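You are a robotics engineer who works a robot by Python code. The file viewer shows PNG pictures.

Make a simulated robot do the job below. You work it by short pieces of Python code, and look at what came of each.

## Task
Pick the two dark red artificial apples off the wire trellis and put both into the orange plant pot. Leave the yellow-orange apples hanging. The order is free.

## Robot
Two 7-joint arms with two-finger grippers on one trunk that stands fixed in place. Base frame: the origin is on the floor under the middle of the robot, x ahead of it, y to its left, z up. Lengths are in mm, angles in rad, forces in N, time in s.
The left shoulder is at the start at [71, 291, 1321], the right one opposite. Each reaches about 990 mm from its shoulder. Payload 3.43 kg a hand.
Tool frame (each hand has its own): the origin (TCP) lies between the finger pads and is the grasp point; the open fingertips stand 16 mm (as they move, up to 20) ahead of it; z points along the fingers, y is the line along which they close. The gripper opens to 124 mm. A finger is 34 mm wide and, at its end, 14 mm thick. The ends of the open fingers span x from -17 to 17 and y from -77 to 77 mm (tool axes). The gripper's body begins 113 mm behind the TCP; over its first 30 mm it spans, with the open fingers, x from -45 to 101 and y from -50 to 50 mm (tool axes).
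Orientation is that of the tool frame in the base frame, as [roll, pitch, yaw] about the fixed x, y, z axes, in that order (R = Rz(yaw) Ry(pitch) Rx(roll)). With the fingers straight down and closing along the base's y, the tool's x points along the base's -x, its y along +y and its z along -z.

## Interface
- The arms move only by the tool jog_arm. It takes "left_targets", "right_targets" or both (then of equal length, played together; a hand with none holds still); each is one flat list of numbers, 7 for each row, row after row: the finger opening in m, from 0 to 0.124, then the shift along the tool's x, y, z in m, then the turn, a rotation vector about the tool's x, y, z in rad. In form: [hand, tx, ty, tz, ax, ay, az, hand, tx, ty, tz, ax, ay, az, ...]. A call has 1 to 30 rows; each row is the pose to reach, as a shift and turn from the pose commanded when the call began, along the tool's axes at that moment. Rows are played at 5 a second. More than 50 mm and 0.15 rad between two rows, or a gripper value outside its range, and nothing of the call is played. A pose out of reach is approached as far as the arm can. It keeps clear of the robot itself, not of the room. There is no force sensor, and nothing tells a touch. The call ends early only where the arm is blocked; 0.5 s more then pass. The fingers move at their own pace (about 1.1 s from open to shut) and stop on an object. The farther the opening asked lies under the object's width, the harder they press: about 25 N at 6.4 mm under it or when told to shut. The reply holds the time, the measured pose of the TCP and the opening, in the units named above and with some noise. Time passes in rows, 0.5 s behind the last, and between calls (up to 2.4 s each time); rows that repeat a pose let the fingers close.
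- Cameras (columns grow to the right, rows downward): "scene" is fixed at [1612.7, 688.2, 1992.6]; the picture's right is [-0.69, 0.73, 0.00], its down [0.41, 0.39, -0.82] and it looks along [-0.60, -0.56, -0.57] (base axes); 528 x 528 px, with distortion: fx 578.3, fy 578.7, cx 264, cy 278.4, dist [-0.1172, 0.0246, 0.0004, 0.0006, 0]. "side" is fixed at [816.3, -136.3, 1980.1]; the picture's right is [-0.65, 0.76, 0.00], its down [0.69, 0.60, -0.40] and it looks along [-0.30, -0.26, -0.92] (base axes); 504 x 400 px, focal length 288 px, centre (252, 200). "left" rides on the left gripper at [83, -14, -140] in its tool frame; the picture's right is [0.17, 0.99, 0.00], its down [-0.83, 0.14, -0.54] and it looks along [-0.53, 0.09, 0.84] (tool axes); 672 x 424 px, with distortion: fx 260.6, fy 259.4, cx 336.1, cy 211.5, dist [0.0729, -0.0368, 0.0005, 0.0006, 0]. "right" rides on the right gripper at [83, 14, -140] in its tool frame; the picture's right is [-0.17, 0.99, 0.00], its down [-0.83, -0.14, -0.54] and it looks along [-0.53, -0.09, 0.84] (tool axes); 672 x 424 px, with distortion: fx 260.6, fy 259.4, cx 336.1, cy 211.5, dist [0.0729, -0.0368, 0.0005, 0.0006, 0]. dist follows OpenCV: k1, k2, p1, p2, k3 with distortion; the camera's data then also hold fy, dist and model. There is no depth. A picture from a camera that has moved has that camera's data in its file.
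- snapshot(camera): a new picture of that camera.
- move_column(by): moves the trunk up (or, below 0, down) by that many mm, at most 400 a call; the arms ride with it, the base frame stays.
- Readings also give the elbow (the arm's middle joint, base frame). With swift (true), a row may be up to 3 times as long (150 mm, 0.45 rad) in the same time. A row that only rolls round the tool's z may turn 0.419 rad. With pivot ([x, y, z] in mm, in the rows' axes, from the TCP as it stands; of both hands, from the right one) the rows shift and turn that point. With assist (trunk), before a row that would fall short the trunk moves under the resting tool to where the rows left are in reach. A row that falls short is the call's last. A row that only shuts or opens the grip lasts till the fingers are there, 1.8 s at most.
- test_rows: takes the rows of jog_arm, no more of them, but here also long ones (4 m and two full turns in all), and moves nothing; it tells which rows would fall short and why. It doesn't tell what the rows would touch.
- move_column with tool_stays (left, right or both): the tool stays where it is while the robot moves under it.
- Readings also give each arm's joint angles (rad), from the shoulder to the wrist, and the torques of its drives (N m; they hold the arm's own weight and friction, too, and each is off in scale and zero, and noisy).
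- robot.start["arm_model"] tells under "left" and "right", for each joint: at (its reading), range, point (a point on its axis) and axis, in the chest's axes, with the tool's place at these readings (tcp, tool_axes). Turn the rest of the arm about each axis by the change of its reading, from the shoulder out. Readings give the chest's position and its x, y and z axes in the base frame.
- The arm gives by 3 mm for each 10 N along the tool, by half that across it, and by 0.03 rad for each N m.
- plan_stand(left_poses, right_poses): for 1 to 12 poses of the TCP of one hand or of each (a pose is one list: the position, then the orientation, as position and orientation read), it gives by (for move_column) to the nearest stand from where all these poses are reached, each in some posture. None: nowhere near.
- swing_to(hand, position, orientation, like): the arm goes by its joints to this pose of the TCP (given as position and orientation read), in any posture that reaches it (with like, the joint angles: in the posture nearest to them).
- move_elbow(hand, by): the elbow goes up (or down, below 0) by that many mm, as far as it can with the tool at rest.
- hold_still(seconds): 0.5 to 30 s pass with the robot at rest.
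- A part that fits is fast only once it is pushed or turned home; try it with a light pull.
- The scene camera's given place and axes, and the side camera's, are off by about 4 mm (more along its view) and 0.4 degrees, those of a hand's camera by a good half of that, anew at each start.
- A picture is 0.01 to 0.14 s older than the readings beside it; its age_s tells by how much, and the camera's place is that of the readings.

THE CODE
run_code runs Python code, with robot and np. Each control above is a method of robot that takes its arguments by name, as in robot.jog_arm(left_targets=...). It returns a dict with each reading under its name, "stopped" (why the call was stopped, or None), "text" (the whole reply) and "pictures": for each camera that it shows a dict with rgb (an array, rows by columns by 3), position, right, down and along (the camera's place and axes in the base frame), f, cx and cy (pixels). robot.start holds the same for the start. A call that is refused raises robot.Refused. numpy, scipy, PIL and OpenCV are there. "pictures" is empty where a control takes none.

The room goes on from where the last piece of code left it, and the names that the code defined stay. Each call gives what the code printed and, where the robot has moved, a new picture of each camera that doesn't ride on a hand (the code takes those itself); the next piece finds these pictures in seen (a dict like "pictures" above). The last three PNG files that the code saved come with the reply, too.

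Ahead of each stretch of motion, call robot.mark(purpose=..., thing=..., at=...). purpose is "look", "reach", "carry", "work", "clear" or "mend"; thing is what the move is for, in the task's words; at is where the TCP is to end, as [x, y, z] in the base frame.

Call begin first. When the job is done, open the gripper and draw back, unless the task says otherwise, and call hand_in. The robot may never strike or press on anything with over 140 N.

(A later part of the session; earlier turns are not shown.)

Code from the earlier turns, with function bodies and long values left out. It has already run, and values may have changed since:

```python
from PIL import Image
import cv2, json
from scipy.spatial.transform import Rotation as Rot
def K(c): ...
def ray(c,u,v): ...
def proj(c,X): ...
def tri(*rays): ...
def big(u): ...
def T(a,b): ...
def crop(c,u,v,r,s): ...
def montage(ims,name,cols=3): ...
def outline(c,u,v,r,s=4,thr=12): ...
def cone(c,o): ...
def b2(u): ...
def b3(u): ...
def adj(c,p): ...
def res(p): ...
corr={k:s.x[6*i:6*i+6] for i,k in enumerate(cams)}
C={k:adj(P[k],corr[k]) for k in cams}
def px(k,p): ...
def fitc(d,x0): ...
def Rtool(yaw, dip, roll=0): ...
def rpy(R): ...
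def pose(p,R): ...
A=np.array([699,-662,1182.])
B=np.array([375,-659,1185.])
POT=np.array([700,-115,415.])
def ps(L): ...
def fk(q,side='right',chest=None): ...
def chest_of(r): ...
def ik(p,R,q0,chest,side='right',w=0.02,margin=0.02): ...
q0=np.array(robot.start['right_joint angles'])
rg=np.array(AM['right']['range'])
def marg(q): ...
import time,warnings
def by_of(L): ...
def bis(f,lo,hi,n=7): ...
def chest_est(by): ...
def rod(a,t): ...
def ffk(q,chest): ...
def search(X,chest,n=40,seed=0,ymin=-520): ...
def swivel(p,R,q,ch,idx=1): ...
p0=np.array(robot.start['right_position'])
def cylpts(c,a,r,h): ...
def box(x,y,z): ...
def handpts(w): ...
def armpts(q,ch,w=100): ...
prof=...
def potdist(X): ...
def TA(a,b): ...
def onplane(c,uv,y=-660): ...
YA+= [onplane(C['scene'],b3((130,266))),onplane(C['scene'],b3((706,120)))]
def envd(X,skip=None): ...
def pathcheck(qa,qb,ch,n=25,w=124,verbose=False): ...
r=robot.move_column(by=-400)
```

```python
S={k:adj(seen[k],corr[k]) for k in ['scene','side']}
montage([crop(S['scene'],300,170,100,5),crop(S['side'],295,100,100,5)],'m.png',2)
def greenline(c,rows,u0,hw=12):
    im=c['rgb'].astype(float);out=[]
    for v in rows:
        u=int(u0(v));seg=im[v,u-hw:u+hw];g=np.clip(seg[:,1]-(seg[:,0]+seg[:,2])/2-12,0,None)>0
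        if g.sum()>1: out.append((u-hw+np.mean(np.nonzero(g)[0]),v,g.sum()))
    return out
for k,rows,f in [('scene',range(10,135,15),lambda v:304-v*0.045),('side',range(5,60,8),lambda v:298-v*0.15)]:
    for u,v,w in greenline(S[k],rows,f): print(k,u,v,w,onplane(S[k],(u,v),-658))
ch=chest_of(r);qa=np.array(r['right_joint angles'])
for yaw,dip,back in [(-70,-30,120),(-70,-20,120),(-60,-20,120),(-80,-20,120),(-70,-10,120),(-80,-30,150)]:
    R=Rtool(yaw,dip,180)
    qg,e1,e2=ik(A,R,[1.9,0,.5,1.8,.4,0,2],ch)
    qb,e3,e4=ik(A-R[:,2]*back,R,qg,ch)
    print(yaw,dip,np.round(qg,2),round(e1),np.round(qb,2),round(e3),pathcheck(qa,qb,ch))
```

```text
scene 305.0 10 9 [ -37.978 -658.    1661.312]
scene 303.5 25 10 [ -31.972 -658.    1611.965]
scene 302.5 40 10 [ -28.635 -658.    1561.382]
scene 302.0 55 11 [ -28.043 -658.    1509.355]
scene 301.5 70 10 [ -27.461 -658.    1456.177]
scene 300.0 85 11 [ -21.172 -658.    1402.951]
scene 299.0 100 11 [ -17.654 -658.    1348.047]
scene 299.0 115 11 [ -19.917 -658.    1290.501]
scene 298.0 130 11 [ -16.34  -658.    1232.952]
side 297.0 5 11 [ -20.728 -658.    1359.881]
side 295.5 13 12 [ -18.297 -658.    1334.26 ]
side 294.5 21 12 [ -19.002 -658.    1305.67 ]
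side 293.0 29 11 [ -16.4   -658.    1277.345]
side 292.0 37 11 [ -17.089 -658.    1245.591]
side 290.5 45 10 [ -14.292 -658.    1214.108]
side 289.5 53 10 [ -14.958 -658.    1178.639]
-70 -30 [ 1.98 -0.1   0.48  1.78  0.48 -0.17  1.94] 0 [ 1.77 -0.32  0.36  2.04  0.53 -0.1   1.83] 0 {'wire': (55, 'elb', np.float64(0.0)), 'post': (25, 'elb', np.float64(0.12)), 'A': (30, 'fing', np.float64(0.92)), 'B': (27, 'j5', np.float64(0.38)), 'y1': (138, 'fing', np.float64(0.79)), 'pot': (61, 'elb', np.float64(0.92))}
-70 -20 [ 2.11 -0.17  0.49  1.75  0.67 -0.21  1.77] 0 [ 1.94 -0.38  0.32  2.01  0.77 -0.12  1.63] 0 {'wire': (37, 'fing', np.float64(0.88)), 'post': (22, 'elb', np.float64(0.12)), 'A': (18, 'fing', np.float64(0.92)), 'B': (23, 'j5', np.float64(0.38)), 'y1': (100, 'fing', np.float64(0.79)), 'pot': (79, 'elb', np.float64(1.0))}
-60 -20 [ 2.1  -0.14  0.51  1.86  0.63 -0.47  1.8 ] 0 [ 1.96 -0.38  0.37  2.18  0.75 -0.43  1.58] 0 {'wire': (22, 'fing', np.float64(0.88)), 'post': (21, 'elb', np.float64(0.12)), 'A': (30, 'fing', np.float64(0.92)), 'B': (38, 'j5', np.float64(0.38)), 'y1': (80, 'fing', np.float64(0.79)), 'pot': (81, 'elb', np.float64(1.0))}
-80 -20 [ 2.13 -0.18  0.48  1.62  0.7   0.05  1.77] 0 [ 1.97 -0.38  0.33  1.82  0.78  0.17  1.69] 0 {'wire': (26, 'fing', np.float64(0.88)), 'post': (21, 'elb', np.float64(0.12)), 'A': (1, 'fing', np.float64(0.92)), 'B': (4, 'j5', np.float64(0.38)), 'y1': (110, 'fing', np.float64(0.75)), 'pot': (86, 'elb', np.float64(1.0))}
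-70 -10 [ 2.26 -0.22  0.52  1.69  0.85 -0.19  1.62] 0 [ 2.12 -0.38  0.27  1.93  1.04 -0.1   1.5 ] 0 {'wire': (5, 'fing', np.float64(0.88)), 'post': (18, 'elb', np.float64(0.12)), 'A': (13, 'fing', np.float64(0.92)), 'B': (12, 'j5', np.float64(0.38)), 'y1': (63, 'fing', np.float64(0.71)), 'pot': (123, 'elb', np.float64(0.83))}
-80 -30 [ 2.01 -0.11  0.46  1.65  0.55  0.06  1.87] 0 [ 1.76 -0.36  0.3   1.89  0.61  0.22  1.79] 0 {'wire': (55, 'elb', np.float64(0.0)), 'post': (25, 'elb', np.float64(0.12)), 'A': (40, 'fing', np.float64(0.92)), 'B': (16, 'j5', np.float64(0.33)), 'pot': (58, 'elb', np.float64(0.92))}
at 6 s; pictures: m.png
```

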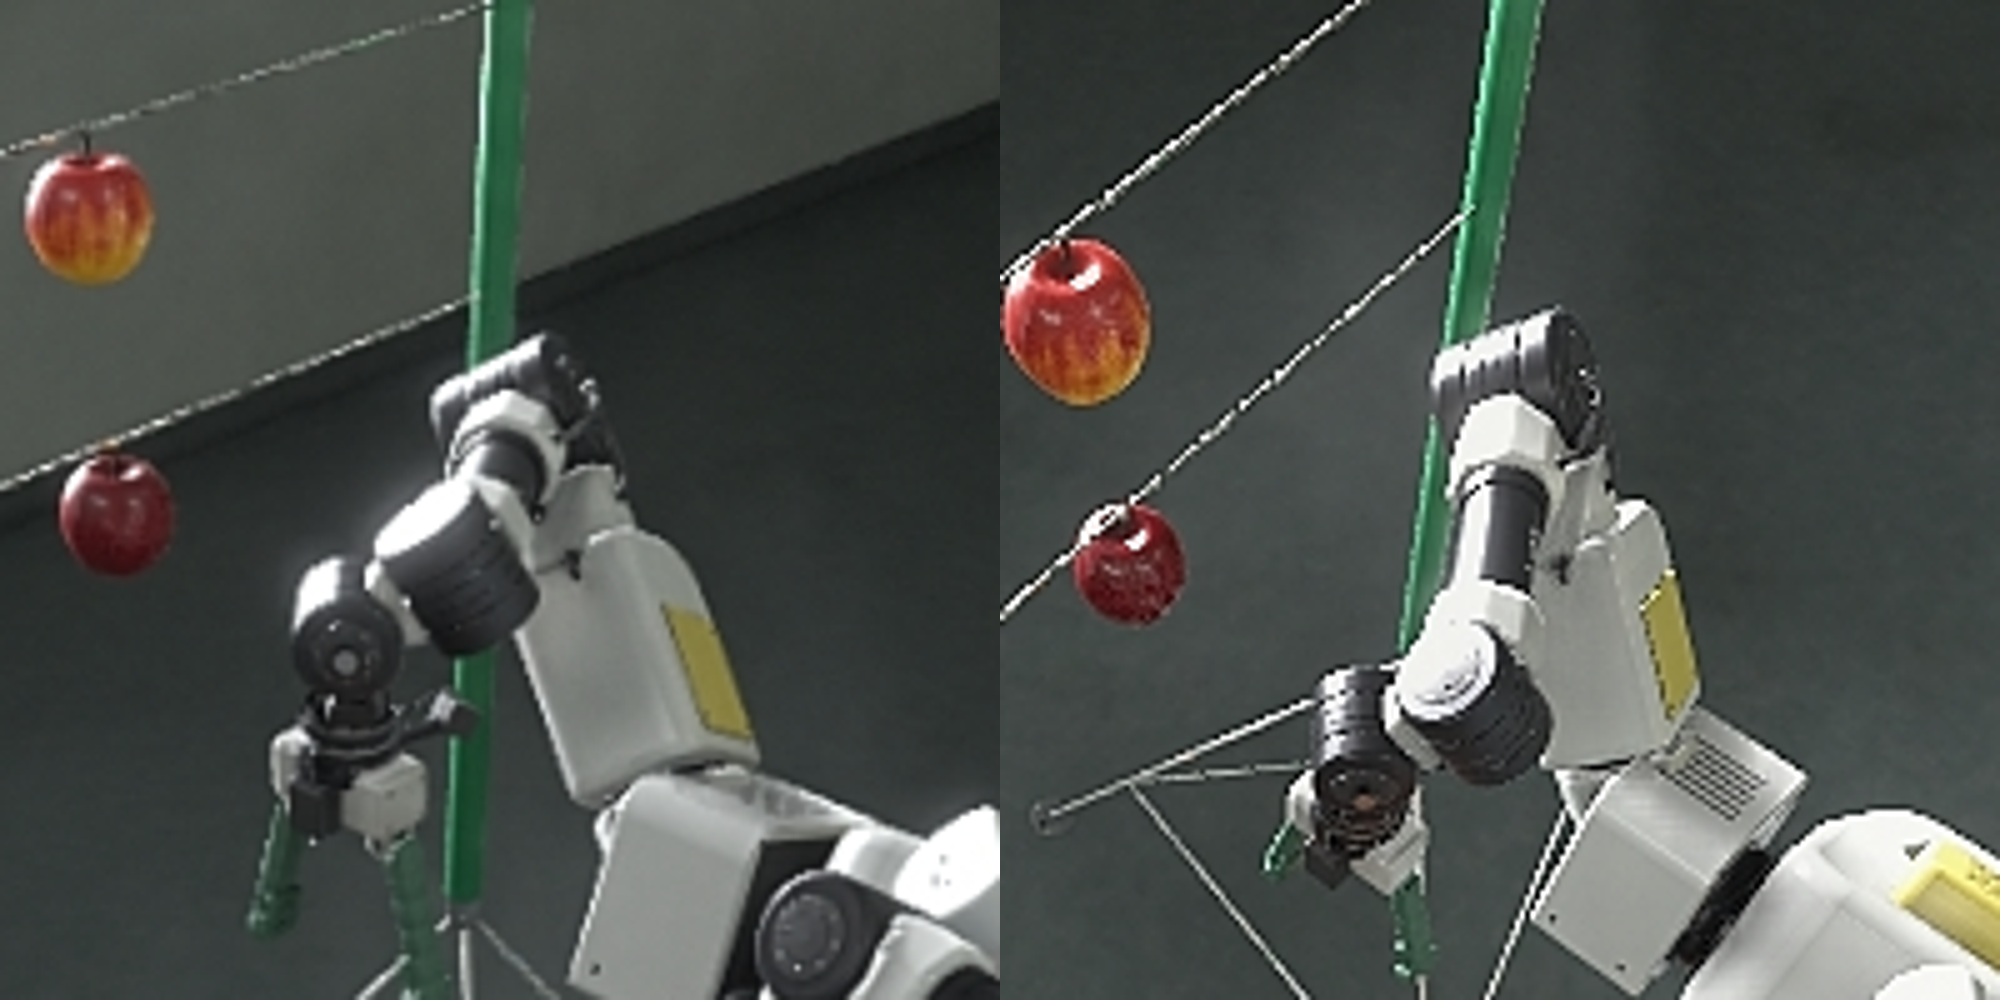

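```python
def overlay(c,X,u,v,r,s,col=(255,255,0)):
    im=np.array(crop(c,u,v,r,s))
    for p in proj(c,X):
        cv2.circle(im,(int((p[0]+.5-u+r)*s),int((p[1]+.5-v+r)*s)),2,col,-1)
    return Image.fromarray(im)
D=armpts(qa,ch,124);X=np.concatenate(list(D.values()))
montage([overlay(S['scene'],X,300,205,80,6),overlay(S['side'],X,295,130,80,6)],'m.png',2)
def envd(X,skip=None):
    d={}
    d['wire']=min(np.min(np.hypot(X[:,1]+660,X[:,2]-z)) for z in (1238,1457,1675))
    d['post']=np.min(np.hypot(X[:,0]+(X[:,2]-700)*0.03,X[:,1]+657))-21
    for n,c in [('A',A),('B',B)]+[('y%d'%i,y) for i,y in enumerate(YA)]:
        if n!=skip: d[n]=np.min(np.linalg.norm(X-c,axis=1))-43
    d['pot']=potdist(X)
    return d
for yaw,dip,off in [(-60,-30,(0,0,-30)),(-60,-35,(0,0,0)),(-55,-30,(0,0,-30)),(-60,-25,(0,0,-50)),(-65,-35,(0,0,-20)),(-60,-40,(0,0,0)),(-65,-25,(0,0,-60))]:
  for back in [120,160]:
    R=Rtool(yaw,dip,180)
    qb,e3,e4=ik(A-R[:,2]*back+off,R,[1.8,-.2,.4,2,.4,0,2],ch)
    print(yaw,dip,off,back,np.round(qb,2),round(e3),{k:v[0] for k,v in pathcheck(qa,qb,ch).items()})
```

```text
-60 -30 (0, 0, -30) 120 [ 1.67 -0.3   0.42  2.2   0.43 -0.36  1.98] 0 {'wire': 50, 'post': 34, 'A': 48, 'B': 43, 'y1': 147, 'pot': 57}
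-60 -30 (0, 0, -30) 160 [ 1.58 -0.38  0.36  2.28  0.43 -0.32  1.94] 0 {'wire': 50, 'post': 36, 'A': 88, 'B': 53, 'pot': 66}
-60 -35 (0, 0, 0) 120 [ 1.66 -0.23  0.42  2.16  0.35 -0.33  2.07] 0 {'wire': 50, 'post': 35, 'A': 49, 'B': 38, 'pot': 58}
-60 -35 (0, 0, 0) 160 [ 1.58 -0.3   0.38  2.25  0.36 -0.29  2.04] 0 {'wire': 50, 'post': 37, 'A': 86, 'B': 49, 'pot': 64}
-55 -30 (0, 0, -30) 120 [ 1.65 -0.26  0.44  2.26  0.38 -0.5   2.06] 0 {'wire': 50, 'post': 35, 'A': 54, 'B': 48, 'y1': 142, 'pot': 58}
-55 -30 (0, 0, -30) 160 [ 1.57 -0.33  0.39  2.35  0.4  -0.48  2.02] 0 {'wire': 50, 'post': 37, 'A': 93, 'B': 58, 'pot': 65}
-60 -25 (0, 0, -50) 120 [ 1.71 -0.37  0.42  2.23  0.51 -0.39  1.86] 0 {'wire': 50, 'post': 33, 'A': 45, 'B': 46, 'y1': 134, 'pot': 57}
-60 -25 (0, 0, -50) 160 [ 1.61 -0.38  0.28  2.31  0.61 -0.35  1.82] 0 {'wire': 50, 'post': 36, 'A': 88, 'B': 55, 'pot': 64}
-65 -35 (0, 0, -20) 120 [ 1.63 -0.26  0.41  2.11  0.38 -0.17  2.03] 0 {'wire': 50, 'post': 35, 'A': 48, 'B': 35, 'pot': 59}
-65 -35 (0, 0, -20) 160 [ 1.54 -0.33  0.36  2.18  0.38 -0.12  2.  ] 0 {'wire': 50, 'post': 37, 'A': 87, 'B': 44, 'pot': 69}
-60 -40 (0, 0, 0) 120 [ 1.59 -0.17  0.44  2.13  0.26 -0.24  2.2 ] 0 {'wire': 50, 'post': 37, 'A': 53, 'B': 35, 'pot': 61}
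-60 -40 (0, 0, 0) 160 [ 1.5  -0.23  0.4   2.2   0.28 -0.2   2.18] 0 {'wire': 50, 'post': 39, 'A': 91, 'B': 45, 'pot': 74}
-65 -25 (0, 0, -60) 120 [ 1.69 -0.38  0.39  2.16  0.54 -0.22  1.85] 0 {'wire': 50, 'post': 34, 'A': 44, 'B': 40, 'pot': 57}
-65 -25 (0, 0, -60) 160 [ 1.58 -0.38  0.24  2.23  0.65 -0.18  1.83] 0 {'wire': 50, 'post': 37, 'A': 88, 'B': 49, 'pot': 69}
at 6 s; pictures: m.png
```

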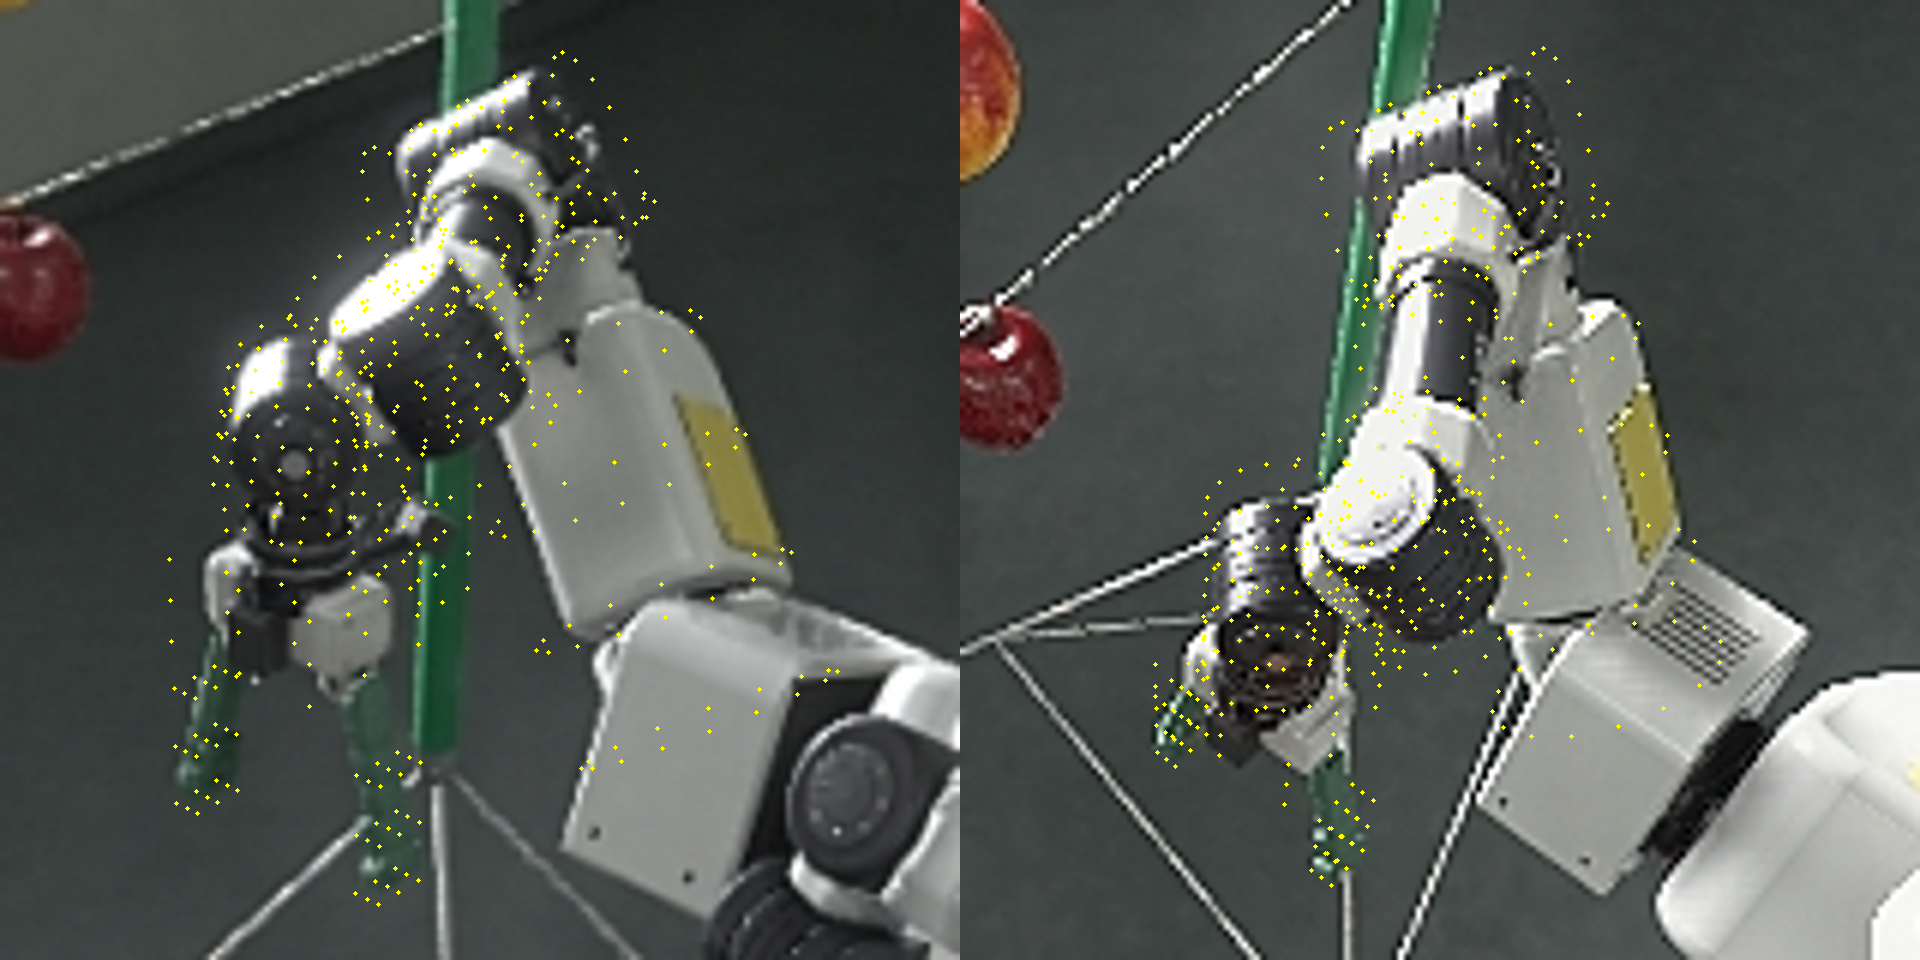

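```python
RA=Rtool(-60,-35,180);preA=A-RA[:,2]*160
qb,_,_=ik(preA,RA,[1.58,-.25,.4,2.25,.36,-.29,2.04],ch)
print(qb,preA,rpy(RA))
print(pathcheck(qa,qb,ch,n=21,verbose=True))
pa=fk(qa,'right',ch)[0];u=(preA-pa)/np.linalg.norm(preA-pa)
tt=np.array([fk(qa+(qb-qa)*s,'right',ch)[0] for s in np.linspace(0,1,41)])
print('max dev',np.max(np.linalg.norm(np.cross(tt-pa,u),axis=1)),'min z',tt[:,2].min())
```

```text
[ 1.574 -0.293  0.372  2.245  0.369 -0.293  2.038] [ 633.468 -548.495 1090.228] [ 0.    -0.96   2.094]
0.0 [ 371. -452.  920.] [-0.  0. -1.] [  90. -542. 1195.] [ 328. -400. 1206.]
0.05 [ 405. -439.  907.] [ 0.1   0.11 -0.99] [  98. -579. 1159.] [ 327. -427. 1195.]
0.1 [ 438. -419.  902.] [ 0.2   0.24 -0.95] [ 110. -610. 1120.] [ 329. -452. 1181.]
0.15 [ 470. -393.  904.] [ 0.29  0.38 -0.88] [ 124. -636. 1078.] [ 332. -475. 1164.]
0.2 [ 498. -365.  916.] [ 0.37  0.51 -0.78] [ 141. -656. 1034.] [ 337. -495. 1145.]
0.25 [ 521. -337.  937.] [ 0.43  0.64 -0.64] [ 161. -669.  989.] [ 345. -512. 1124.]
0.3 [ 539. -311.  966.] [ 0.46  0.75 -0.47] [ 184. -675.  943.] [ 354. -524. 1101.]
0.35 [ 551. -290. 1002.] [ 0.48  0.83 -0.28] [ 208. -675.  898.] [ 364. -534. 1078.]
0.4 [ 557. -277. 1043.] [ 0.47  0.88 -0.07] [ 234. -667.  855.] [ 376. -539. 1054.]
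0.45 [ 558. -273. 1086.] [0.44 0.89 0.14] [ 261. -652.  813.] [ 390. -540. 1031.]
0.5 [ 555. -280. 1128.] [0.4  0.85 0.35] [ 288. -631.  775.] [ 404. -537. 1008.]
0.55 [ 549. -296. 1167.] [0.34 0.77 0.54] [ 315. -604.  741.] [ 419. -529.  986.]
0.6 [ 543. -322. 1199.] [0.29 0.64 0.71] [ 341. -571.  711.] [ 435. -518.  966.]
0.65 [ 537. -355. 1223.] [0.24 0.48 0.85] [ 365. -533.  686.] [ 450. -503.  948.]
0.7 [ 535. -394. 1236.] [0.19 0.29 0.94] [ 388. -491.  666.] [ 465. -484.  932.]
0.75 [ 537. -435. 1237.] [0.17 0.09 0.98] [ 407. -445.  651.] [ 479. -462.  918.]
0.8 [ 545. -474. 1226.] [ 0.17 -0.12  0.98] [ 423. -396.  643.] [ 492. -437.  908.]
0.85 [ 559. -509. 1204.] [ 0.19 -0.31  0.93] [ 435. -345.  639.] [ 503. -409.  900.]
0.9 [ 579. -534. 1173.] [ 0.24 -0.48  0.84] [ 443. -294.  642.] [ 512. -379.  896.]
0.95 [ 604. -548. 1134.] [ 0.32 -0.62  0.72] [ 446. -242.  650.] [ 519. -348.  895.]
1.0 [ 633. -548. 1090.] [ 0.41 -0.71  0.57] [ 444. -191.  662.] [ 523. -315.  897.]
{'wire': (50, 'elb', np.float64(0.0)), 'post': (37, 'elb', np.float64(0.15)), 'A': (86, 'fing', np.float64(0.95)), 'B': (50, 'j5', np.float64(0.3)), 'pot': (66, 'elb', np.float64(0.95))}
max dev 257.7146326564811 min z 901.6788103686904
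at 6 s; pictures: none, as the robot has not moved
```

```python
def devs(qa,qb,ch):
    tt=np.array([ffk(qa+(qb-qa)*s,ch)[0] for s in np.linspace(0,1,21)])
    a,b=tt[0],tt[-1];L=np.linalg.norm(b-a);u=(b-a)/L
    s=np.clip((tt-a)@u,0,L);d=np.linalg.norm(tt-a-s[:,None]*u,axis=1)
    d2=np.linalg.norm(tt-(a+np.linspace(0,1,21)[:,None]*(b-a)),axis=1)
    return d.max(),d2.max(),min(a[2],b[2])-tt[:,2].min()
rows=[]
for yaw in [-70,-60,-50,-40,-30,-20]:
  for dip in [-40,-30,-20,-10,0]:
    for roll in [180]:
      for back,dz in [(160,0),(200,0),(160,-50),(160,-100),(220,-60)]:
        R=Rtool(yaw,dip,roll);p=A-R[:,2]*back+[0,0,dz]
        if p[1]>-500 or True:
          q,e1,e2=ik(p,R,qb,ch,margin=0.08)
          if e1<1: rows.append((devs(qa,q,ch),yaw,dip,back,dz,q))
rows.sort(key=lambda a:a[0][0])
for a in rows[:14]: print(np.round(a[0]),a[1:5],np.round(a[5],2))
# swivel dependence
R=Rtool(-60,-30,180);p=A-R[:,2]*160+[0,0,-20]
q,_,_=ik(p,R,qb,ch)
o=swivel(p,R,q,ch)
for a in o[::4]: print(np.round(a[1],2),np.round(a[2]),np.round(devs(qa,a[1],ch)))
```

```text
[198. 261.   4.] (-30, -10, 160, 0) [ 1.94  0.37  0.43  2.42  0.11 -1.82  2.79]
[236. 240.  19.] (-70, -40, 200, 0) [ 1.46 -0.32  0.3   2.11  0.38  0.11  2.01]
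[238. 239.  28.] (-70, -40, 220, -60) [ 1.27 -0.32  0.25  2.1   0.42  0.25  2.12]
[241. 251.  20.] (-70, -30, 200, 0) [ 1.58 -0.32  0.1   2.15  0.73 -0.01  1.81]
[242. 244.  14.] (-70, -40, 160, 0) [ 1.55 -0.27  0.36  2.06  0.36  0.05  2.02]
[244. 261.  14.] (-70, -20, 200, 0) [ 1.78 -0.32 -0.03  2.12  1.07 -0.05  1.61]
[245. 251.  30.] (-70, -30, 220, -60) [ 1.38 -0.32  0.04  2.18  0.74  0.11  1.93]
[247. 248.  16.] (-70, -40, 160, -50) [ 1.44 -0.28  0.38  2.06  0.34  0.13  2.1 ]
[248. 260.  23.] (-70, -20, 220, -60) [ 1.58 -0.32 -0.12  2.19  1.07  0.03  1.71]
[250. 250.  18.] (-70, -40, 160, -100) [ 1.34 -0.3   0.4   2.03  0.32  0.23  2.18]
[250. 257.  13.] (-70, -30, 160, 0) [ 1.67 -0.32  0.23  2.1   0.63 -0.06  1.82]
[252. 254.  27.] (-60, -40, 200, 0) [ 1.4  -0.29  0.35  2.27  0.28 -0.15  2.17]
[252. 255.  18.] (-60, -40, 160, 0) [ 1.5  -0.22  0.4   2.2   0.28 -0.2   2.19]
[252. 254.  22.] (-40, -40, 160, 0) [ 1.34  0.09  0.54  2.36  0.02 -0.58  2.87]
[ 1.62 -0.39  0.38  2.28  0.42 -0.33  1.91] [ 447. -155.  684.] [267. 271.  18.]
[ 1.58 -0.29  0.28  2.28  0.55 -0.34  1.93] [ 447. -189.  666.] [268. 273.  20.]
[ 1.56 -0.21  0.2   2.28  0.66 -0.35  1.95] [ 446. -218.  656.] [270. 274.  20.]
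[ 1.55 -0.12  0.12  2.27  0.77 -0.35  1.96] [ 446. -248.  649.] [271. 276.  21.]
[ 1.54 -0.04  0.04  2.27  0.88 -0.36  1.98] [ 446. -279.  645.] [272. 277.  21.]
[ 1.54  0.05 -0.03  2.27  0.99 -0.38  1.99] [ 445. -310.  645.] [273. 278.  21.]
[ 1.54  0.14 -0.11  2.26  1.09 -0.39  2.01] [ 445. -340.  648.] [273. 279.  21.]
[ 1.56  0.22 -0.19  2.26  1.2  -0.4   2.02] [ 444. -370.  655.] [274. 280.  21.]
[ 1.58  0.31 -0.27  2.26  1.31 -0.42  2.03] [ 444. -399.  665.] [274. 281.  20.]
[ 1.6   0.39 -0.35  2.25  1.42 -0.44  2.04] [ 443. -426.  679.] [273. 281.  20.]
at 6 s; pictures: none, as the robot has not moved
```

```python
from scipy.optimize import minimize
def fastclear(qa,qb,ch):
    m=1e9
    for s in np.linspace(0,1,21):
        t,R,p=ffk(qa+(qb-qa)*s,ch)
        L=[(p[3],72),(p[4],72),(p[5],66),((p[3]+p[4])/2,50),(t,80),(t-R[:,2]*140+R[:,0]*25,85)]
        for c,rad in L:
            d=min(np.hypot(c[1]+660,c[2]-1238),np.hypot(c[0]+(c[2]-700)*.03,c[1]+657)-21,np.linalg.norm(c-A)-43,np.linalg.norm(c-B)-43,
                  np.hypot(np.hypot(c[0]-700,c[1]+115)-129,c[2]-635)-11, np.hypot(c[0]-400,c[1]+31)-80)-rad
            m=min(m,d)
    return m
Rg=Rtool(-60,-30,180);pg=A-Rg[:,2]*110
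def cost(q):
    t,R,p=ffk(q,ch);d=devs(qa,q,ch)
    c=np.linalg.norm(t-pg)/250+np.linalg.norm(Rot.from_matrix(R.T@Rg).as_rotvec())/0.75
    c+=max(0,d[0]-180)*.1+max(0,d[2]-35)*.1+max(0,35-fastclear(qa,q,ch))*.1+max(0,q[1]-0.6)*5
    c+=np.sum(np.maximum(0,0.15-np.minimum(q-rg[:,0],rg[:,1]-q)))*20
    return c
rng=np.random.default_rng(0);sols=[]
t0=time.time()
for init in [[1.5,0.2,.4,2.0,0,-1.2,2.3],[1.3,0.1,.3,1.9,.3,.3,2.2],[1.8,0.3,.4,2.2,.1,-1.7,2.6],[1.2,0.3,.6,1.8,-.5,0.3,2.3]]:
    s=minimize(cost,init,method='Nelder-Mead',options=dict(maxfev=700,initial_simplex=np.r_[[init],np.array(init)+np.eye(7)*.2]))
    t,R,p=ffk(s.x,ch);print(round(s.fun,2),np.round(s.x,2),np.round(t),np.round(R[:,2],2),np.round(devs(qa,s.x,ch)),round(fastclear(qa,s.x,ch)),round(time.time()-t0));sols.append(s.x)
```

```text
0.88 [ 1.67 -0.22  0.89  2.34 -0.68 -0.7   2.65] [ 644. -535. 1097.] [ 0.7  -0.36  0.62] [172. 186.  10.] 35 6
0.63 [ 1.71 -0.14 -0.16  2.04  0.98 -0.17  1.92] [ 695. -444. 1136.] [ 0.44 -0.72  0.53] [180. 210.  16.] 35 13
0.93 [ 1.67 -0.05  0.43  2.36  0.   -1.    2.47] [ 653. -508. 1143.] [ 0.75 -0.4   0.52] [178. 207.  15.] 35 19
0.82 [ 1.69 -0.21  0.69  2.34 -0.36 -0.79  2.49] [ 648. -523. 1127.] [ 0.69 -0.4   0.6 ] [180. 200.  13.] 35 26
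at 6 s; pictures: none, as the robot has not moved
```

```python
def cost2(q):
    t,R,p=ffk(q,ch);d=devs(qa,q,ch)
    v=A-t;L=np.linalg.norm(v)
    c=abs(L-140)/200+np.arccos(np.clip(v@R[:,2]/L,-1,1))*1.5+abs(R[2,1])*1.0+max(0,R[2,2]-0.62)*5+max(0,-R[2,0])*10
    c+=max(0,d[1]-188)*.1+max(0,d[0]-182)*.1+max(0,d[2]-35)*.1+max(0,33-fastclear(qa,q,ch))*.1
    c+=np.sum(np.maximum(0,0.15-np.minimum(q-rg[:,0],rg[:,1]-q)))*20
    return c
sols2=[]
for init in [sols[0],sols[3],sols[1]]:
    s=minimize(cost2,init,method='Nelder-Mead',options=dict(maxfev=900,initial_simplex=np.r_[[init],np.array(init)+np.eye(7)*.12]))
    t,R,p=ffk(s.x,ch);print(round(s.fun,2),np.round(s.x,2),np.round(t),np.round(R[:,2],2),np.round(R[:,1],2),np.round(p[3]),np.round(devs(qa,s.x,ch)),pathcheck(qa,s.x,ch),(A-t)@R);sols2.append(s.x)
```

```text
1.02 [ 1.73 -0.22  0.9   2.36 -0.69 -0.76  2.85] [ 634. -538. 1113.] [ 0.69 -0.37  0.62] [-0.56 -0.82  0.13] [ 480. -233.  694.] [171. 188.   9.] {'wire': (50, 'elb', np.float64(0.0)), 'post': (31, 'elb', np.float64(0.12)), 'A': (73, 'fing', np.float64(1.0)), 'B': (56, 'j5', np.float64(0.46)), 'pot': (64, 'elb', np.float64(1.0))} [-30.29   73.657 134.142]
1.42 [ 1.78 -0.19  0.72  2.36 -0.48 -0.98  2.66] [ 646. -519. 1142.] [ 0.75 -0.38  0.55] [-0.55 -0.81  0.2 ] [ 494. -240.  714.] [158. 188.  10.] {'wire': (50, 'elb', np.float64(0.0)), 'post': (30, 'elb', np.float64(0.17)), 'A': (61, 'fing', np.float64(1.0)), 'B': (57, 'j5', np.float64(0.46)), 'pot': (70, 'elb', np.float64(1.0))} [-52.259  94.149 115.142]
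1.08 [ 1.54 -0.18 -0.38  1.88  1.23  0.41  1.94] [ 654. -384. 1039.] [ 0.14 -0.81  0.56] [-0.99 -0.17 -0.  ] [ 438. -212.  649.] [145. 188.  20.] {'wire': (50, 'elb', np.float64(0.0)), 'post': (43, 'elb', np.float64(0.12)), 'B': (33, 'j5', np.float64(0.25)), 'pot': (73, 'fore', np.float64(1.0))} [-41.295   1.909 313.386]
at 6 s; pictures: none, as the robot has not moved
```

```python
qs=sols2[2];t,R,p,_=fk(qs,'right',ch)
print(t,rpy(R))
robot.mark(purpose="reach",thing="dark red apple (the far one)",at=[699,-662,1182])
try:
    r=robot.swing_to(hand="right",position=[float(a) for a in t],orientation=[float(a) for a in rpy(R)],like=[float(a) for a in qs])
    print(r['text'])
    h1=robot.snapshot(camera="right")['pictures']['right']
    Image.fromarray(h1['rgb']).resize((1344,848),Image.LANCZOS).save('h.png')
except robot.Refused as e: print('refused',e)
```

```text
[ 654.052 -383.663 1039.165] [ 0.    -0.971  1.738]
refused it found no way there; nothing moved
at 6 s; pictures: scene, side
```

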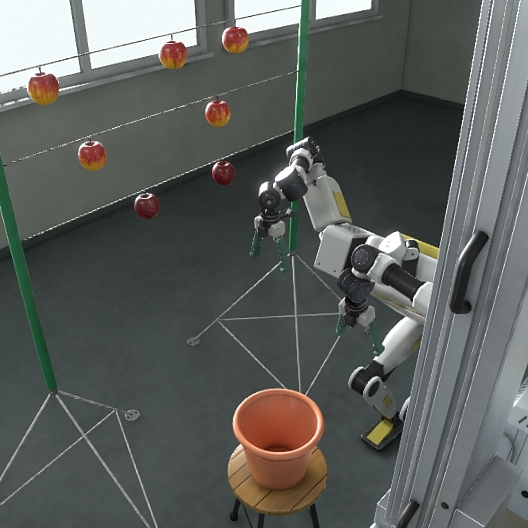

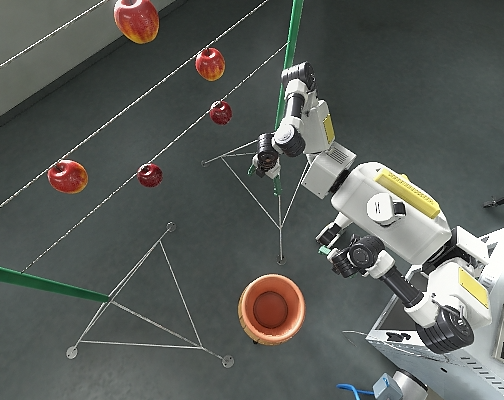

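```python
ql=np.array(r['left_joint angles']);tl,Rl,pl,_=fk(ql,'left',ch);print(tl,pl)
for q in [sols2[2],sols2[0]]:
    print(pathcheck(qa,q,ch,n=11,verbose=True))
def rows_to(p0,R0,poses,w):
    out=[]
    for i,(p,R) in enumerate(poses):
        wi=w[i] if hasattr(w,'__len__') else w
        out+=[float(wi)]+[float(a) for a in R0.T@(np.array(p)-p0)/1000]+[float(a) for a in Rot.from_matrix(R0.T@R).as_rotvec()]
    return out
def cur(r): return np.array(r['right_position'],float),Rot.from_euler('xyz',r['right_orientation']).as_matrix()
pc,Rc=cur(r)
tr=robot.test_rows(right_targets=rows_to(pc,Rc,[(t,R)],0.124));print(tr['text'] if 'text' in tr else tr)
```

```text
[421.65  -31.717 839.105] [[ 165.95   216.     910.876]
 [ 165.95   291.     910.876]
 [ 262.747  291.749  973.798]
 [ 486.398  261.811 1124.34 ]
 [ 445.145  -11.261 1141.658]
 [ 486.232  -30.374 1075.433]
 [ 471.698  -30.65  1022.413]]
0.0 [ 371. -452.  920.] [-0.  0. -1.] [  90. -542. 1195.] [ 328. -400. 1206.]
0.1 [ 439. -409.  900.] [ 0.15  0.33 -0.93] [ 110. -609. 1122.] [ 342. -468. 1176.]
0.2 [ 496. -353.  913.] [ 0.24  0.65 -0.72] [ 141. -655. 1038.] [ 366. -520. 1128.]
0.3 [ 537. -303.  958.] [ 0.27  0.89 -0.38] [ 182. -675.  949.] [ 400. -551. 1068.]
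0.4 [ 561. -275. 1022.] [0.22 0.97 0.03] [ 230. -669.  862.] [ 441. -557. 1003.]
0.5 [ 573. -277. 1088.] [0.13 0.89 0.44] [ 282. -636.  782.] [ 485. -535.  941.]
0.6 [ 580. -307. 1138.] [0.02 0.63 0.77] [ 332. -580.  716.] [ 528. -487.  888.]
0.7 [ 589. -350. 1158.] [-0.05  0.26  0.96] [ 377. -503.  667.] [ 565. -414.  851.]
0.8 [ 607. -390. 1144.] [-0.06 -0.16  0.98] [ 413. -412.  640.] [ 589. -324.  834.]
0.9 [ 631. -405. 1100.] [ 0.   -0.54  0.84] [ 434. -313.  634.] [ 595. -224.  840.]
1.0 [ 654. -384. 1039.] [ 0.14 -0.81  0.56] [ 438. -212.  649.] [ 580. -123.  869.]
{'wire': (50, 'elb', np.float64(0.0)), 'post': (48, 'elb', np.float64(0.1)), 'B': (38, 'j5', np.float64(0.2)), 'pot': (73, 'fore', np.float64(1.0))}
0.0 [ 371. -452.  920.] [-0.  0. -1.] [  90. -542. 1195.] [ 328. -400. 1206.]
0.1 [ 433. -438.  910.] [ 0.24  0.14 -0.96] [ 104. -608. 1123.] [ 315. -442. 1191.]
0.2 [ 493. -407.  927.] [ 0.47  0.33 -0.82] [ 133. -653. 1041.] [ 308. -480. 1167.]
0.3 [ 540. -374.  971.] [ 0.65  0.51 -0.57] [ 174. -675.  955.] [ 307. -513. 1136.]
0.4 [ 568. -352. 1035.] [ 0.75  0.63 -0.23] [ 225. -671.  872.] [ 313. -538. 1099.]
0.5 [ 577. -353. 1107.] [0.75 0.64 0.14] [ 283. -641.  799.] [ 326. -553. 1058.]
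0.6 [ 573. -380. 1168.] [0.7  0.53 0.47] [ 342. -589.  740.] [ 346. -557. 1015.]
0.7 [ 567. -429. 1203.] [0.63 0.32 0.71] [ 397. -517.  699.] [ 372. -547.  973.]
0.8 [ 571. -485. 1205.] [0.59 0.05 0.81] [ 441. -429.  678.] [ 402. -524.  936.]
0.9 [ 594. -528. 1171.] [ 0.6  -0.21  0.77] [ 471. -333.  677.] [ 431. -486.  904.]
1.0 [ 634. -538. 1112.] [ 0.69 -0.37  0.62] [ 480. -233.  694.] [ 457. -435.  882.]
{'wire': (50, 'elb', np.float64(0.0)), 'post': (37, 'elb', np.float64(0.2)), 'A': (73, 'fing', np.float64(1.0)), 'B': (57, 'j5', np.float64(0.5)), 'pot': (64, 'elb', np.float64(1.0))}
right hand would fall short: row 1 (row 1: joint 2, 5 at its end (1 is at the shoulder); short by 293.0 mm and 2.356 rad; another posture of the arm reaches the last pose; with assist the robot looks for a place from which the rows are in reach)
at 6 s; pictures: scene, side
```

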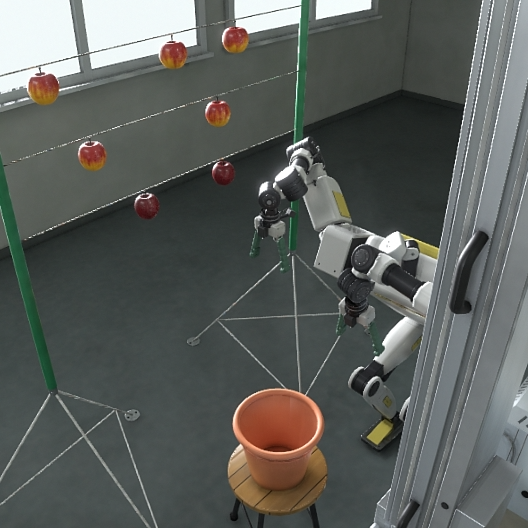

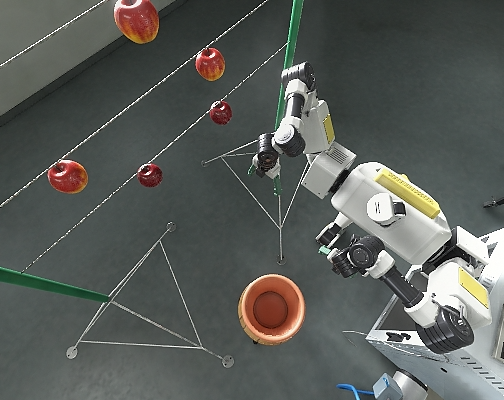

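```python
def try_swing(qs):
    t,R,p,_=fk(qs,'right',ch)
    try:
        rr=robot.swing_to(hand="right",position=[float(a) for a in t],orientation=[float(a) for a in rpy(R)],like=[float(a) for a in qs])
        print(rr['text']);return rr
    except robot.Refused as e: print('refused',np.round(qs,2),e)
def hshot(name='h.png'):
    h=robot.snapshot(camera="right")['pictures']['right']
    Image.fromarray(h['rgb']).resize((1344,848),Image.LANCZOS).save(name);return h
rr=try_swing(sols2[0])
if rr: r=rr;h1=hshot()
```

```text
refused [ 1.73 -0.22  0.9   2.36 -0.69 -0.76  2.85] it found no way there; nothing moved
at 6 s; pictures: scene, side
```

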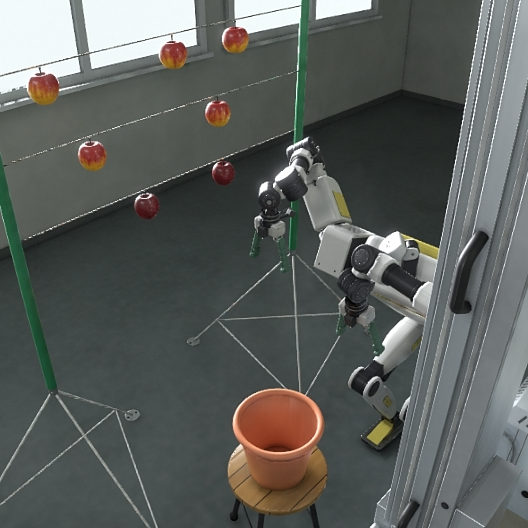

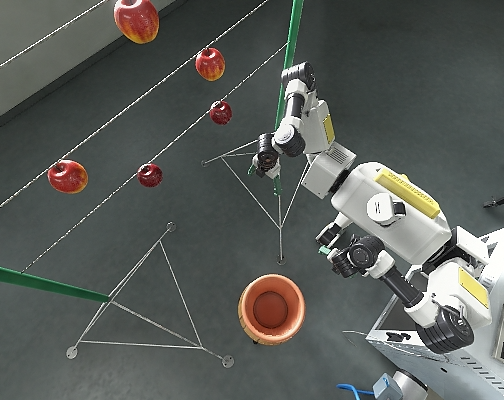

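```python
def cost3(q,want,dv):
    t,R,p=ffk(q,ch);d=devs(qa,q,ch)
    c=np.linalg.norm(t-pg)/250+np.linalg.norm(Rot.from_matrix(R.T@Rg).as_rotvec())/0.75
    m=1e9
    for s in np.linspace(0.08,1,20):
        t,R,p=ffk(qa+(q-qa)*s,ch)
        L=[(p[3],72),(p[4],72),(p[5],66),((p[3]+p[4])/2,50),(t,80),(t-R[:,2]*140+R[:,0]*25,85)]
        cc=np.array([a for a,_ in L]);rad=np.array([b for _,b in L])
        dd=np.min([np.hypot(cc[:,1]+660,cc[:,2]-1238),np.hypot(cc[:,0]+(cc[:,2]-700)*.03,cc[:,1]+657)-21,np.linalg.norm(cc-A,axis=1)-43,np.linalg.norm(cc-B,axis=1)-43,
                  np.hypot(np.hypot(cc[:,0]-700,cc[:,1]+115)-129,cc[:,2]-635)-11, np.hypot(cc[:,0]-440,cc[:,1]+31)-110],axis=0)-rad
        m=min(m,dd.min())
    c+=max(0,d[1]-dv)*.1+max(0,d[2]-25)*.1+max(0,want-m)*.2+max(0,q[1]-0.8)*5+max(0,0.05-q[1])*5
    c+=np.sum(np.maximum(0,0.2-np.minimum(q-rg[:,0],rg[:,1]-q)))*20
    return c
sols3=[];t0=time.time()
for want,dv in [(50,170),(60,150)]:
  for init in [[1.3,0.2,.1,1.9,.6,-.3,2.0],[1.0,0.3,.5,2.1,-.5,-0.5,2.5],[1.0,0.5,0,1.8,0,0,2.2]]:
    s=minimize(cost3,init,args=(want,dv),method='Nelder-Mead',options=dict(maxfev=700,initial_simplex=np.r_[[init],np.array(init)+np.eye(7)*.2]))
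    t,R,p=ffk(s.x,ch);print(len(sols3),round(s.fun,2),np.round(s.x,2),np.round(t),np.round(R[:,2],2),np.round(p[3]),np.round(devs(qa,s.x,ch)),{k:v[0] for k,v in pathcheck(qa,s.x,ch).items()},round(time.time()-t0));sols3.append(s.x)
```

```text
0 3.26 [ 1.41  0.27 -0.11  2.07  0.52 -0.25  2.61] [ 739. -441. 1089.] [ 0.6  -0.33  0.73] [ 400. -390.  620.] [150. 170.  25.] {'wire': 50, 'post': 42, 'A': 120, 'B': 41} 5
1 3.57 [ 1.17  0.05  0.46  2.14 -0.27 -0.55  2.8 ] [ 764. -492.  906.] [ 0.91 -0.23  0.35] [ 327. -324.  561.] [163. 170.  17.] {'wire': 50, 'post': 47, 'B': 43} 10
2 3.51 [ 1.08  0.05  0.01  2.07  0.35 -0.19  2.66] [ 765. -416.  899.] [ 0.79 -0.33  0.52] [ 299. -311.  549.] [157. 170.  25.] {'wire': 50, 'post': 53, 'B': 48, 'pot': 74} 14
3 5.68 [ 1.48  0.05  0.03  2.1   0.24 -0.31  2.27] [ 739. -393. 1127.] [ 0.62 -0.25  0.75] [ 428. -311.  628.] [130. 150.  25.] {'wire': 50, 'post': 41, 'B': 42, 'pot': 112} 21
4 5.77 [ 1.19  0.05  0.53  2.16 -0.46 -0.57  2.6 ] [ 758. -475.  913.] [ 0.93 -0.14  0.35] [ 332. -326.  564.] [140. 150.  25.] {'wire': 50, 'post': 46, 'B': 44} 24
5 5.94 [ 0.96  0.05  0.29  1.98 -0.11  0.44  2.21] [ 690. -418.  903.] [ 0.54 -0.06  0.84] [ 252. -320.  535.] [141. 150.  25.] {'wire': 50, 'post': 55, 'B': 40, 'pot': 127} 30
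at 6 s; pictures: none, as the robot has not moved
```

```python
for i in [0,3,2,4]:
    rr=try_swing(sols3[i])
    if rr: r=rr;h1=hshot();break
```

```text
refused [ 1.41  0.27 -0.11  2.07  0.52 -0.25  2.61] it found no way there; nothing moved
refused [ 1.48  0.05  0.03  2.1   0.24 -0.31  2.27] it found no way there; nothing moved
refused [ 1.08  0.05  0.01  2.07  0.35 -0.19  2.66] it found no way there; nothing moved
refused [ 1.19  0.05  0.53  2.16 -0.46 -0.57  2.6 ] it found no way there; nothing moved
at 6 s; pictures: scene, side
```

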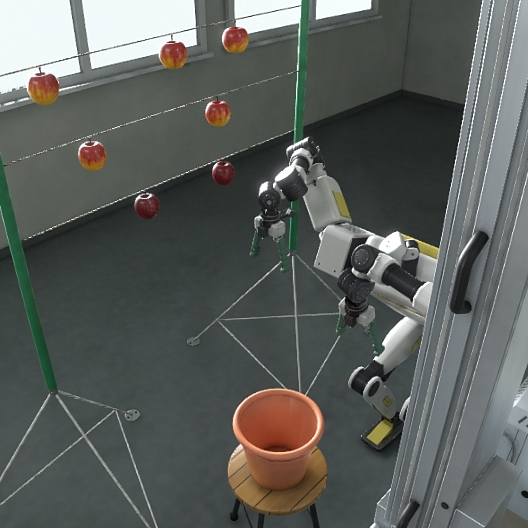

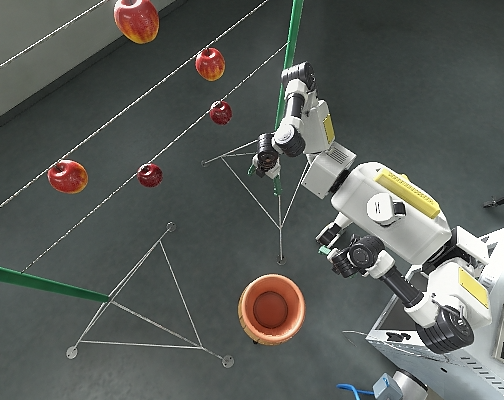

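```python
def avg(cam,n=6):
    L=[robot.snapshot(camera=cam)['pictures'][cam] for i in range(n)]
    c=dict(L[0]);c['rgb']=np.mean([l['rgb'].astype(float) for l in L],axis=0).round().astype(np.uint8);return c
sc=avg('scene',4);hr=robot.snapshot(camera='right')['pictures']['right']
im=np.clip((sc['rgb'].astype(float)-30)*3,0,255).astype(np.uint8)
Image.fromarray(im[120:440,0:420]).resize((1470,1120),Image.BICUBIC).save('m.png')
Image.fromarray(hr['rgb']).resize((1344,848),Image.LANCZOS).save('h.png')
```

```text
at 6 s; pictures: m.png, h.png
```

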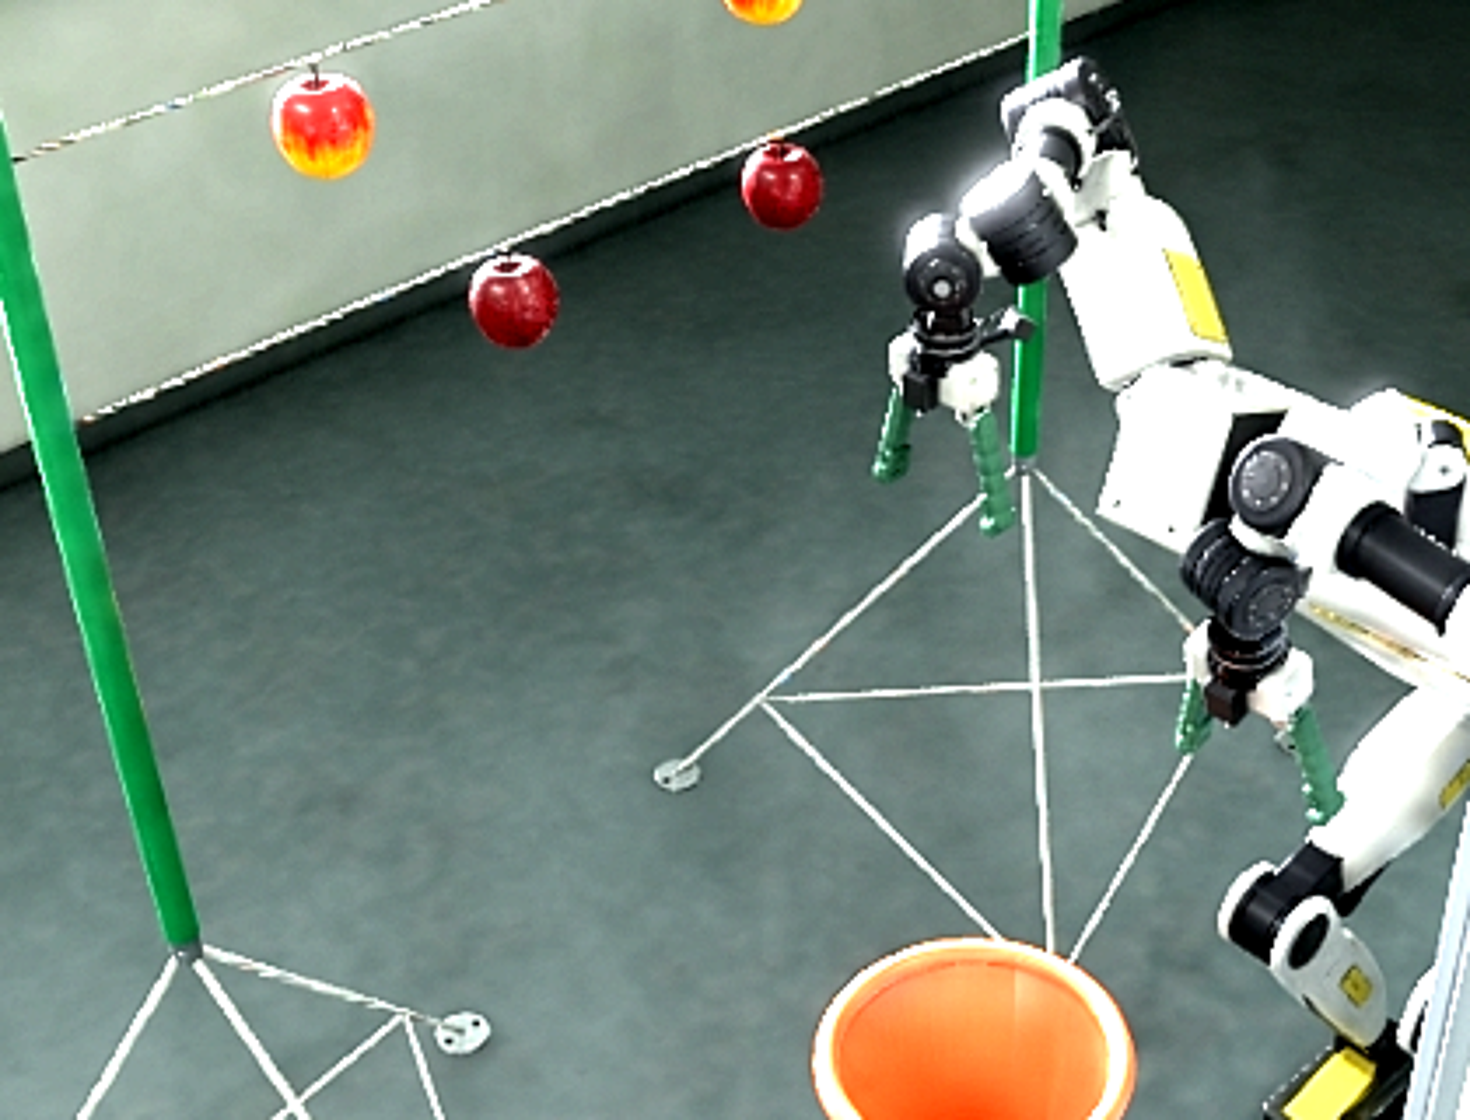

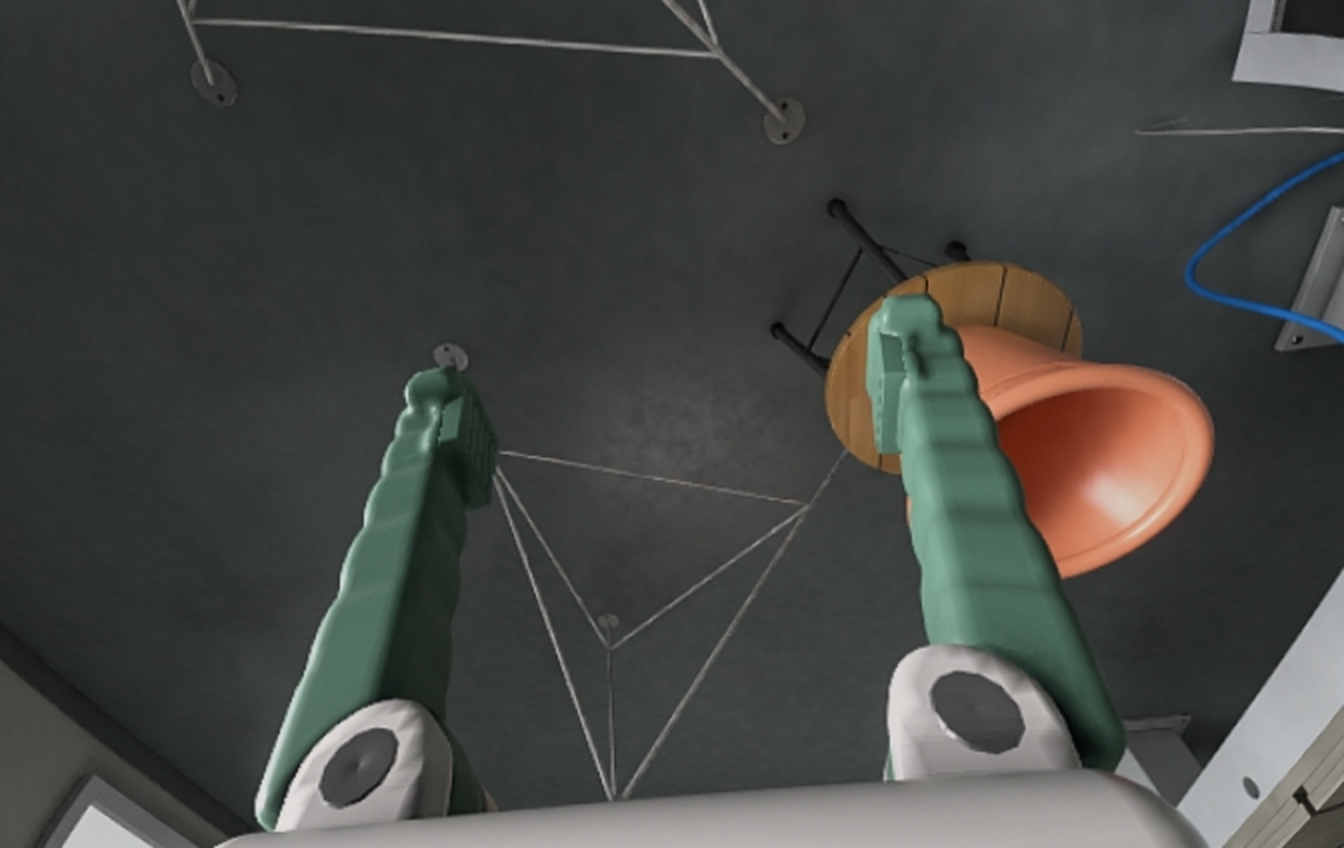

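```python
def resample(fn,dp=42,dr=0.135,N=300):
    ss=np.linspace(0,1,N);PR=[fn(s) for s in ss]
    d=[max(np.linalg.norm(PR[i+1][0]-PR[i][0])/dp,np.linalg.norm(Rot.from_matrix(PR[i][1].T@PR[i+1][1]).as_rotvec())/dr) for i in range(N-1)]
    cs=np.r_[0,np.cumsum(d)];n=int(np.ceil(cs[-1]))
    sk=np.interp(np.linspace(0,cs[-1],n+1)[1:],cs,ss)
    return [fn(s) for s in sk],sk
for i,qt in enumerate(sols3+sols2):
    poses,sk=resample(lambda s:fk(qa+(qt-qa)*s,'right',ch)[:2],N=100)
    n=len(poses)
    try:
        tr=robot.test_rows(right_targets=rows_to(pc,Rc,poses[:30],0.124));print(i,n,tr['text'])
    except robot.Refused as e: print(i,n,e)
```

```text
0 28 right hand would fall short: row 28 (row 28: joint 1, 5 at its end (1 is at the shoulder); short by 13.0 mm and 4.276 rad; another posture of the arm reaches the last pose; with assist the robot looks for a place from which the rows are in reach)
1 27 every row is in reach
2 28 right hand would fall short: row 28 (row 28: joint 1, 5 at its end (1 is at the shoulder); short by 14.0 mm and 3.805 rad; another posture of the arm reaches the last pose; with assist the robot looks for a place from which the rows are in reach)
3 27 every row is in reach
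4 25 every row is in reach
5 24 every row is in reach
6 29 right hand would fall short: row 28, 29 (row 28: joint 5, 7 at its end (1 is at the shoulder); short by 20.0 mm and 6.021 rad; another posture of the arm reaches the last pose; with assist the robot looks for a place from which the rows are in reach)
7 30 right hand would fall short: row 29 (row 29: joint 5, 7 at its end (1 is at the shoulder); short by 20.0 mm and 6.021 rad; another posture of the arm reaches the last pose; with assist the robot looks for a place from which the rows are in reach)
8 33 right hand would fall short: row 26 (row 26: joint 2 at its end (1 is at the shoulder); short by 9.0 mm and 3.665 rad; another posture of the arm reaches the last pose; with assist the robot looks for a place from which the rows are in reach)
at 6 s; pictures: scene, side
```

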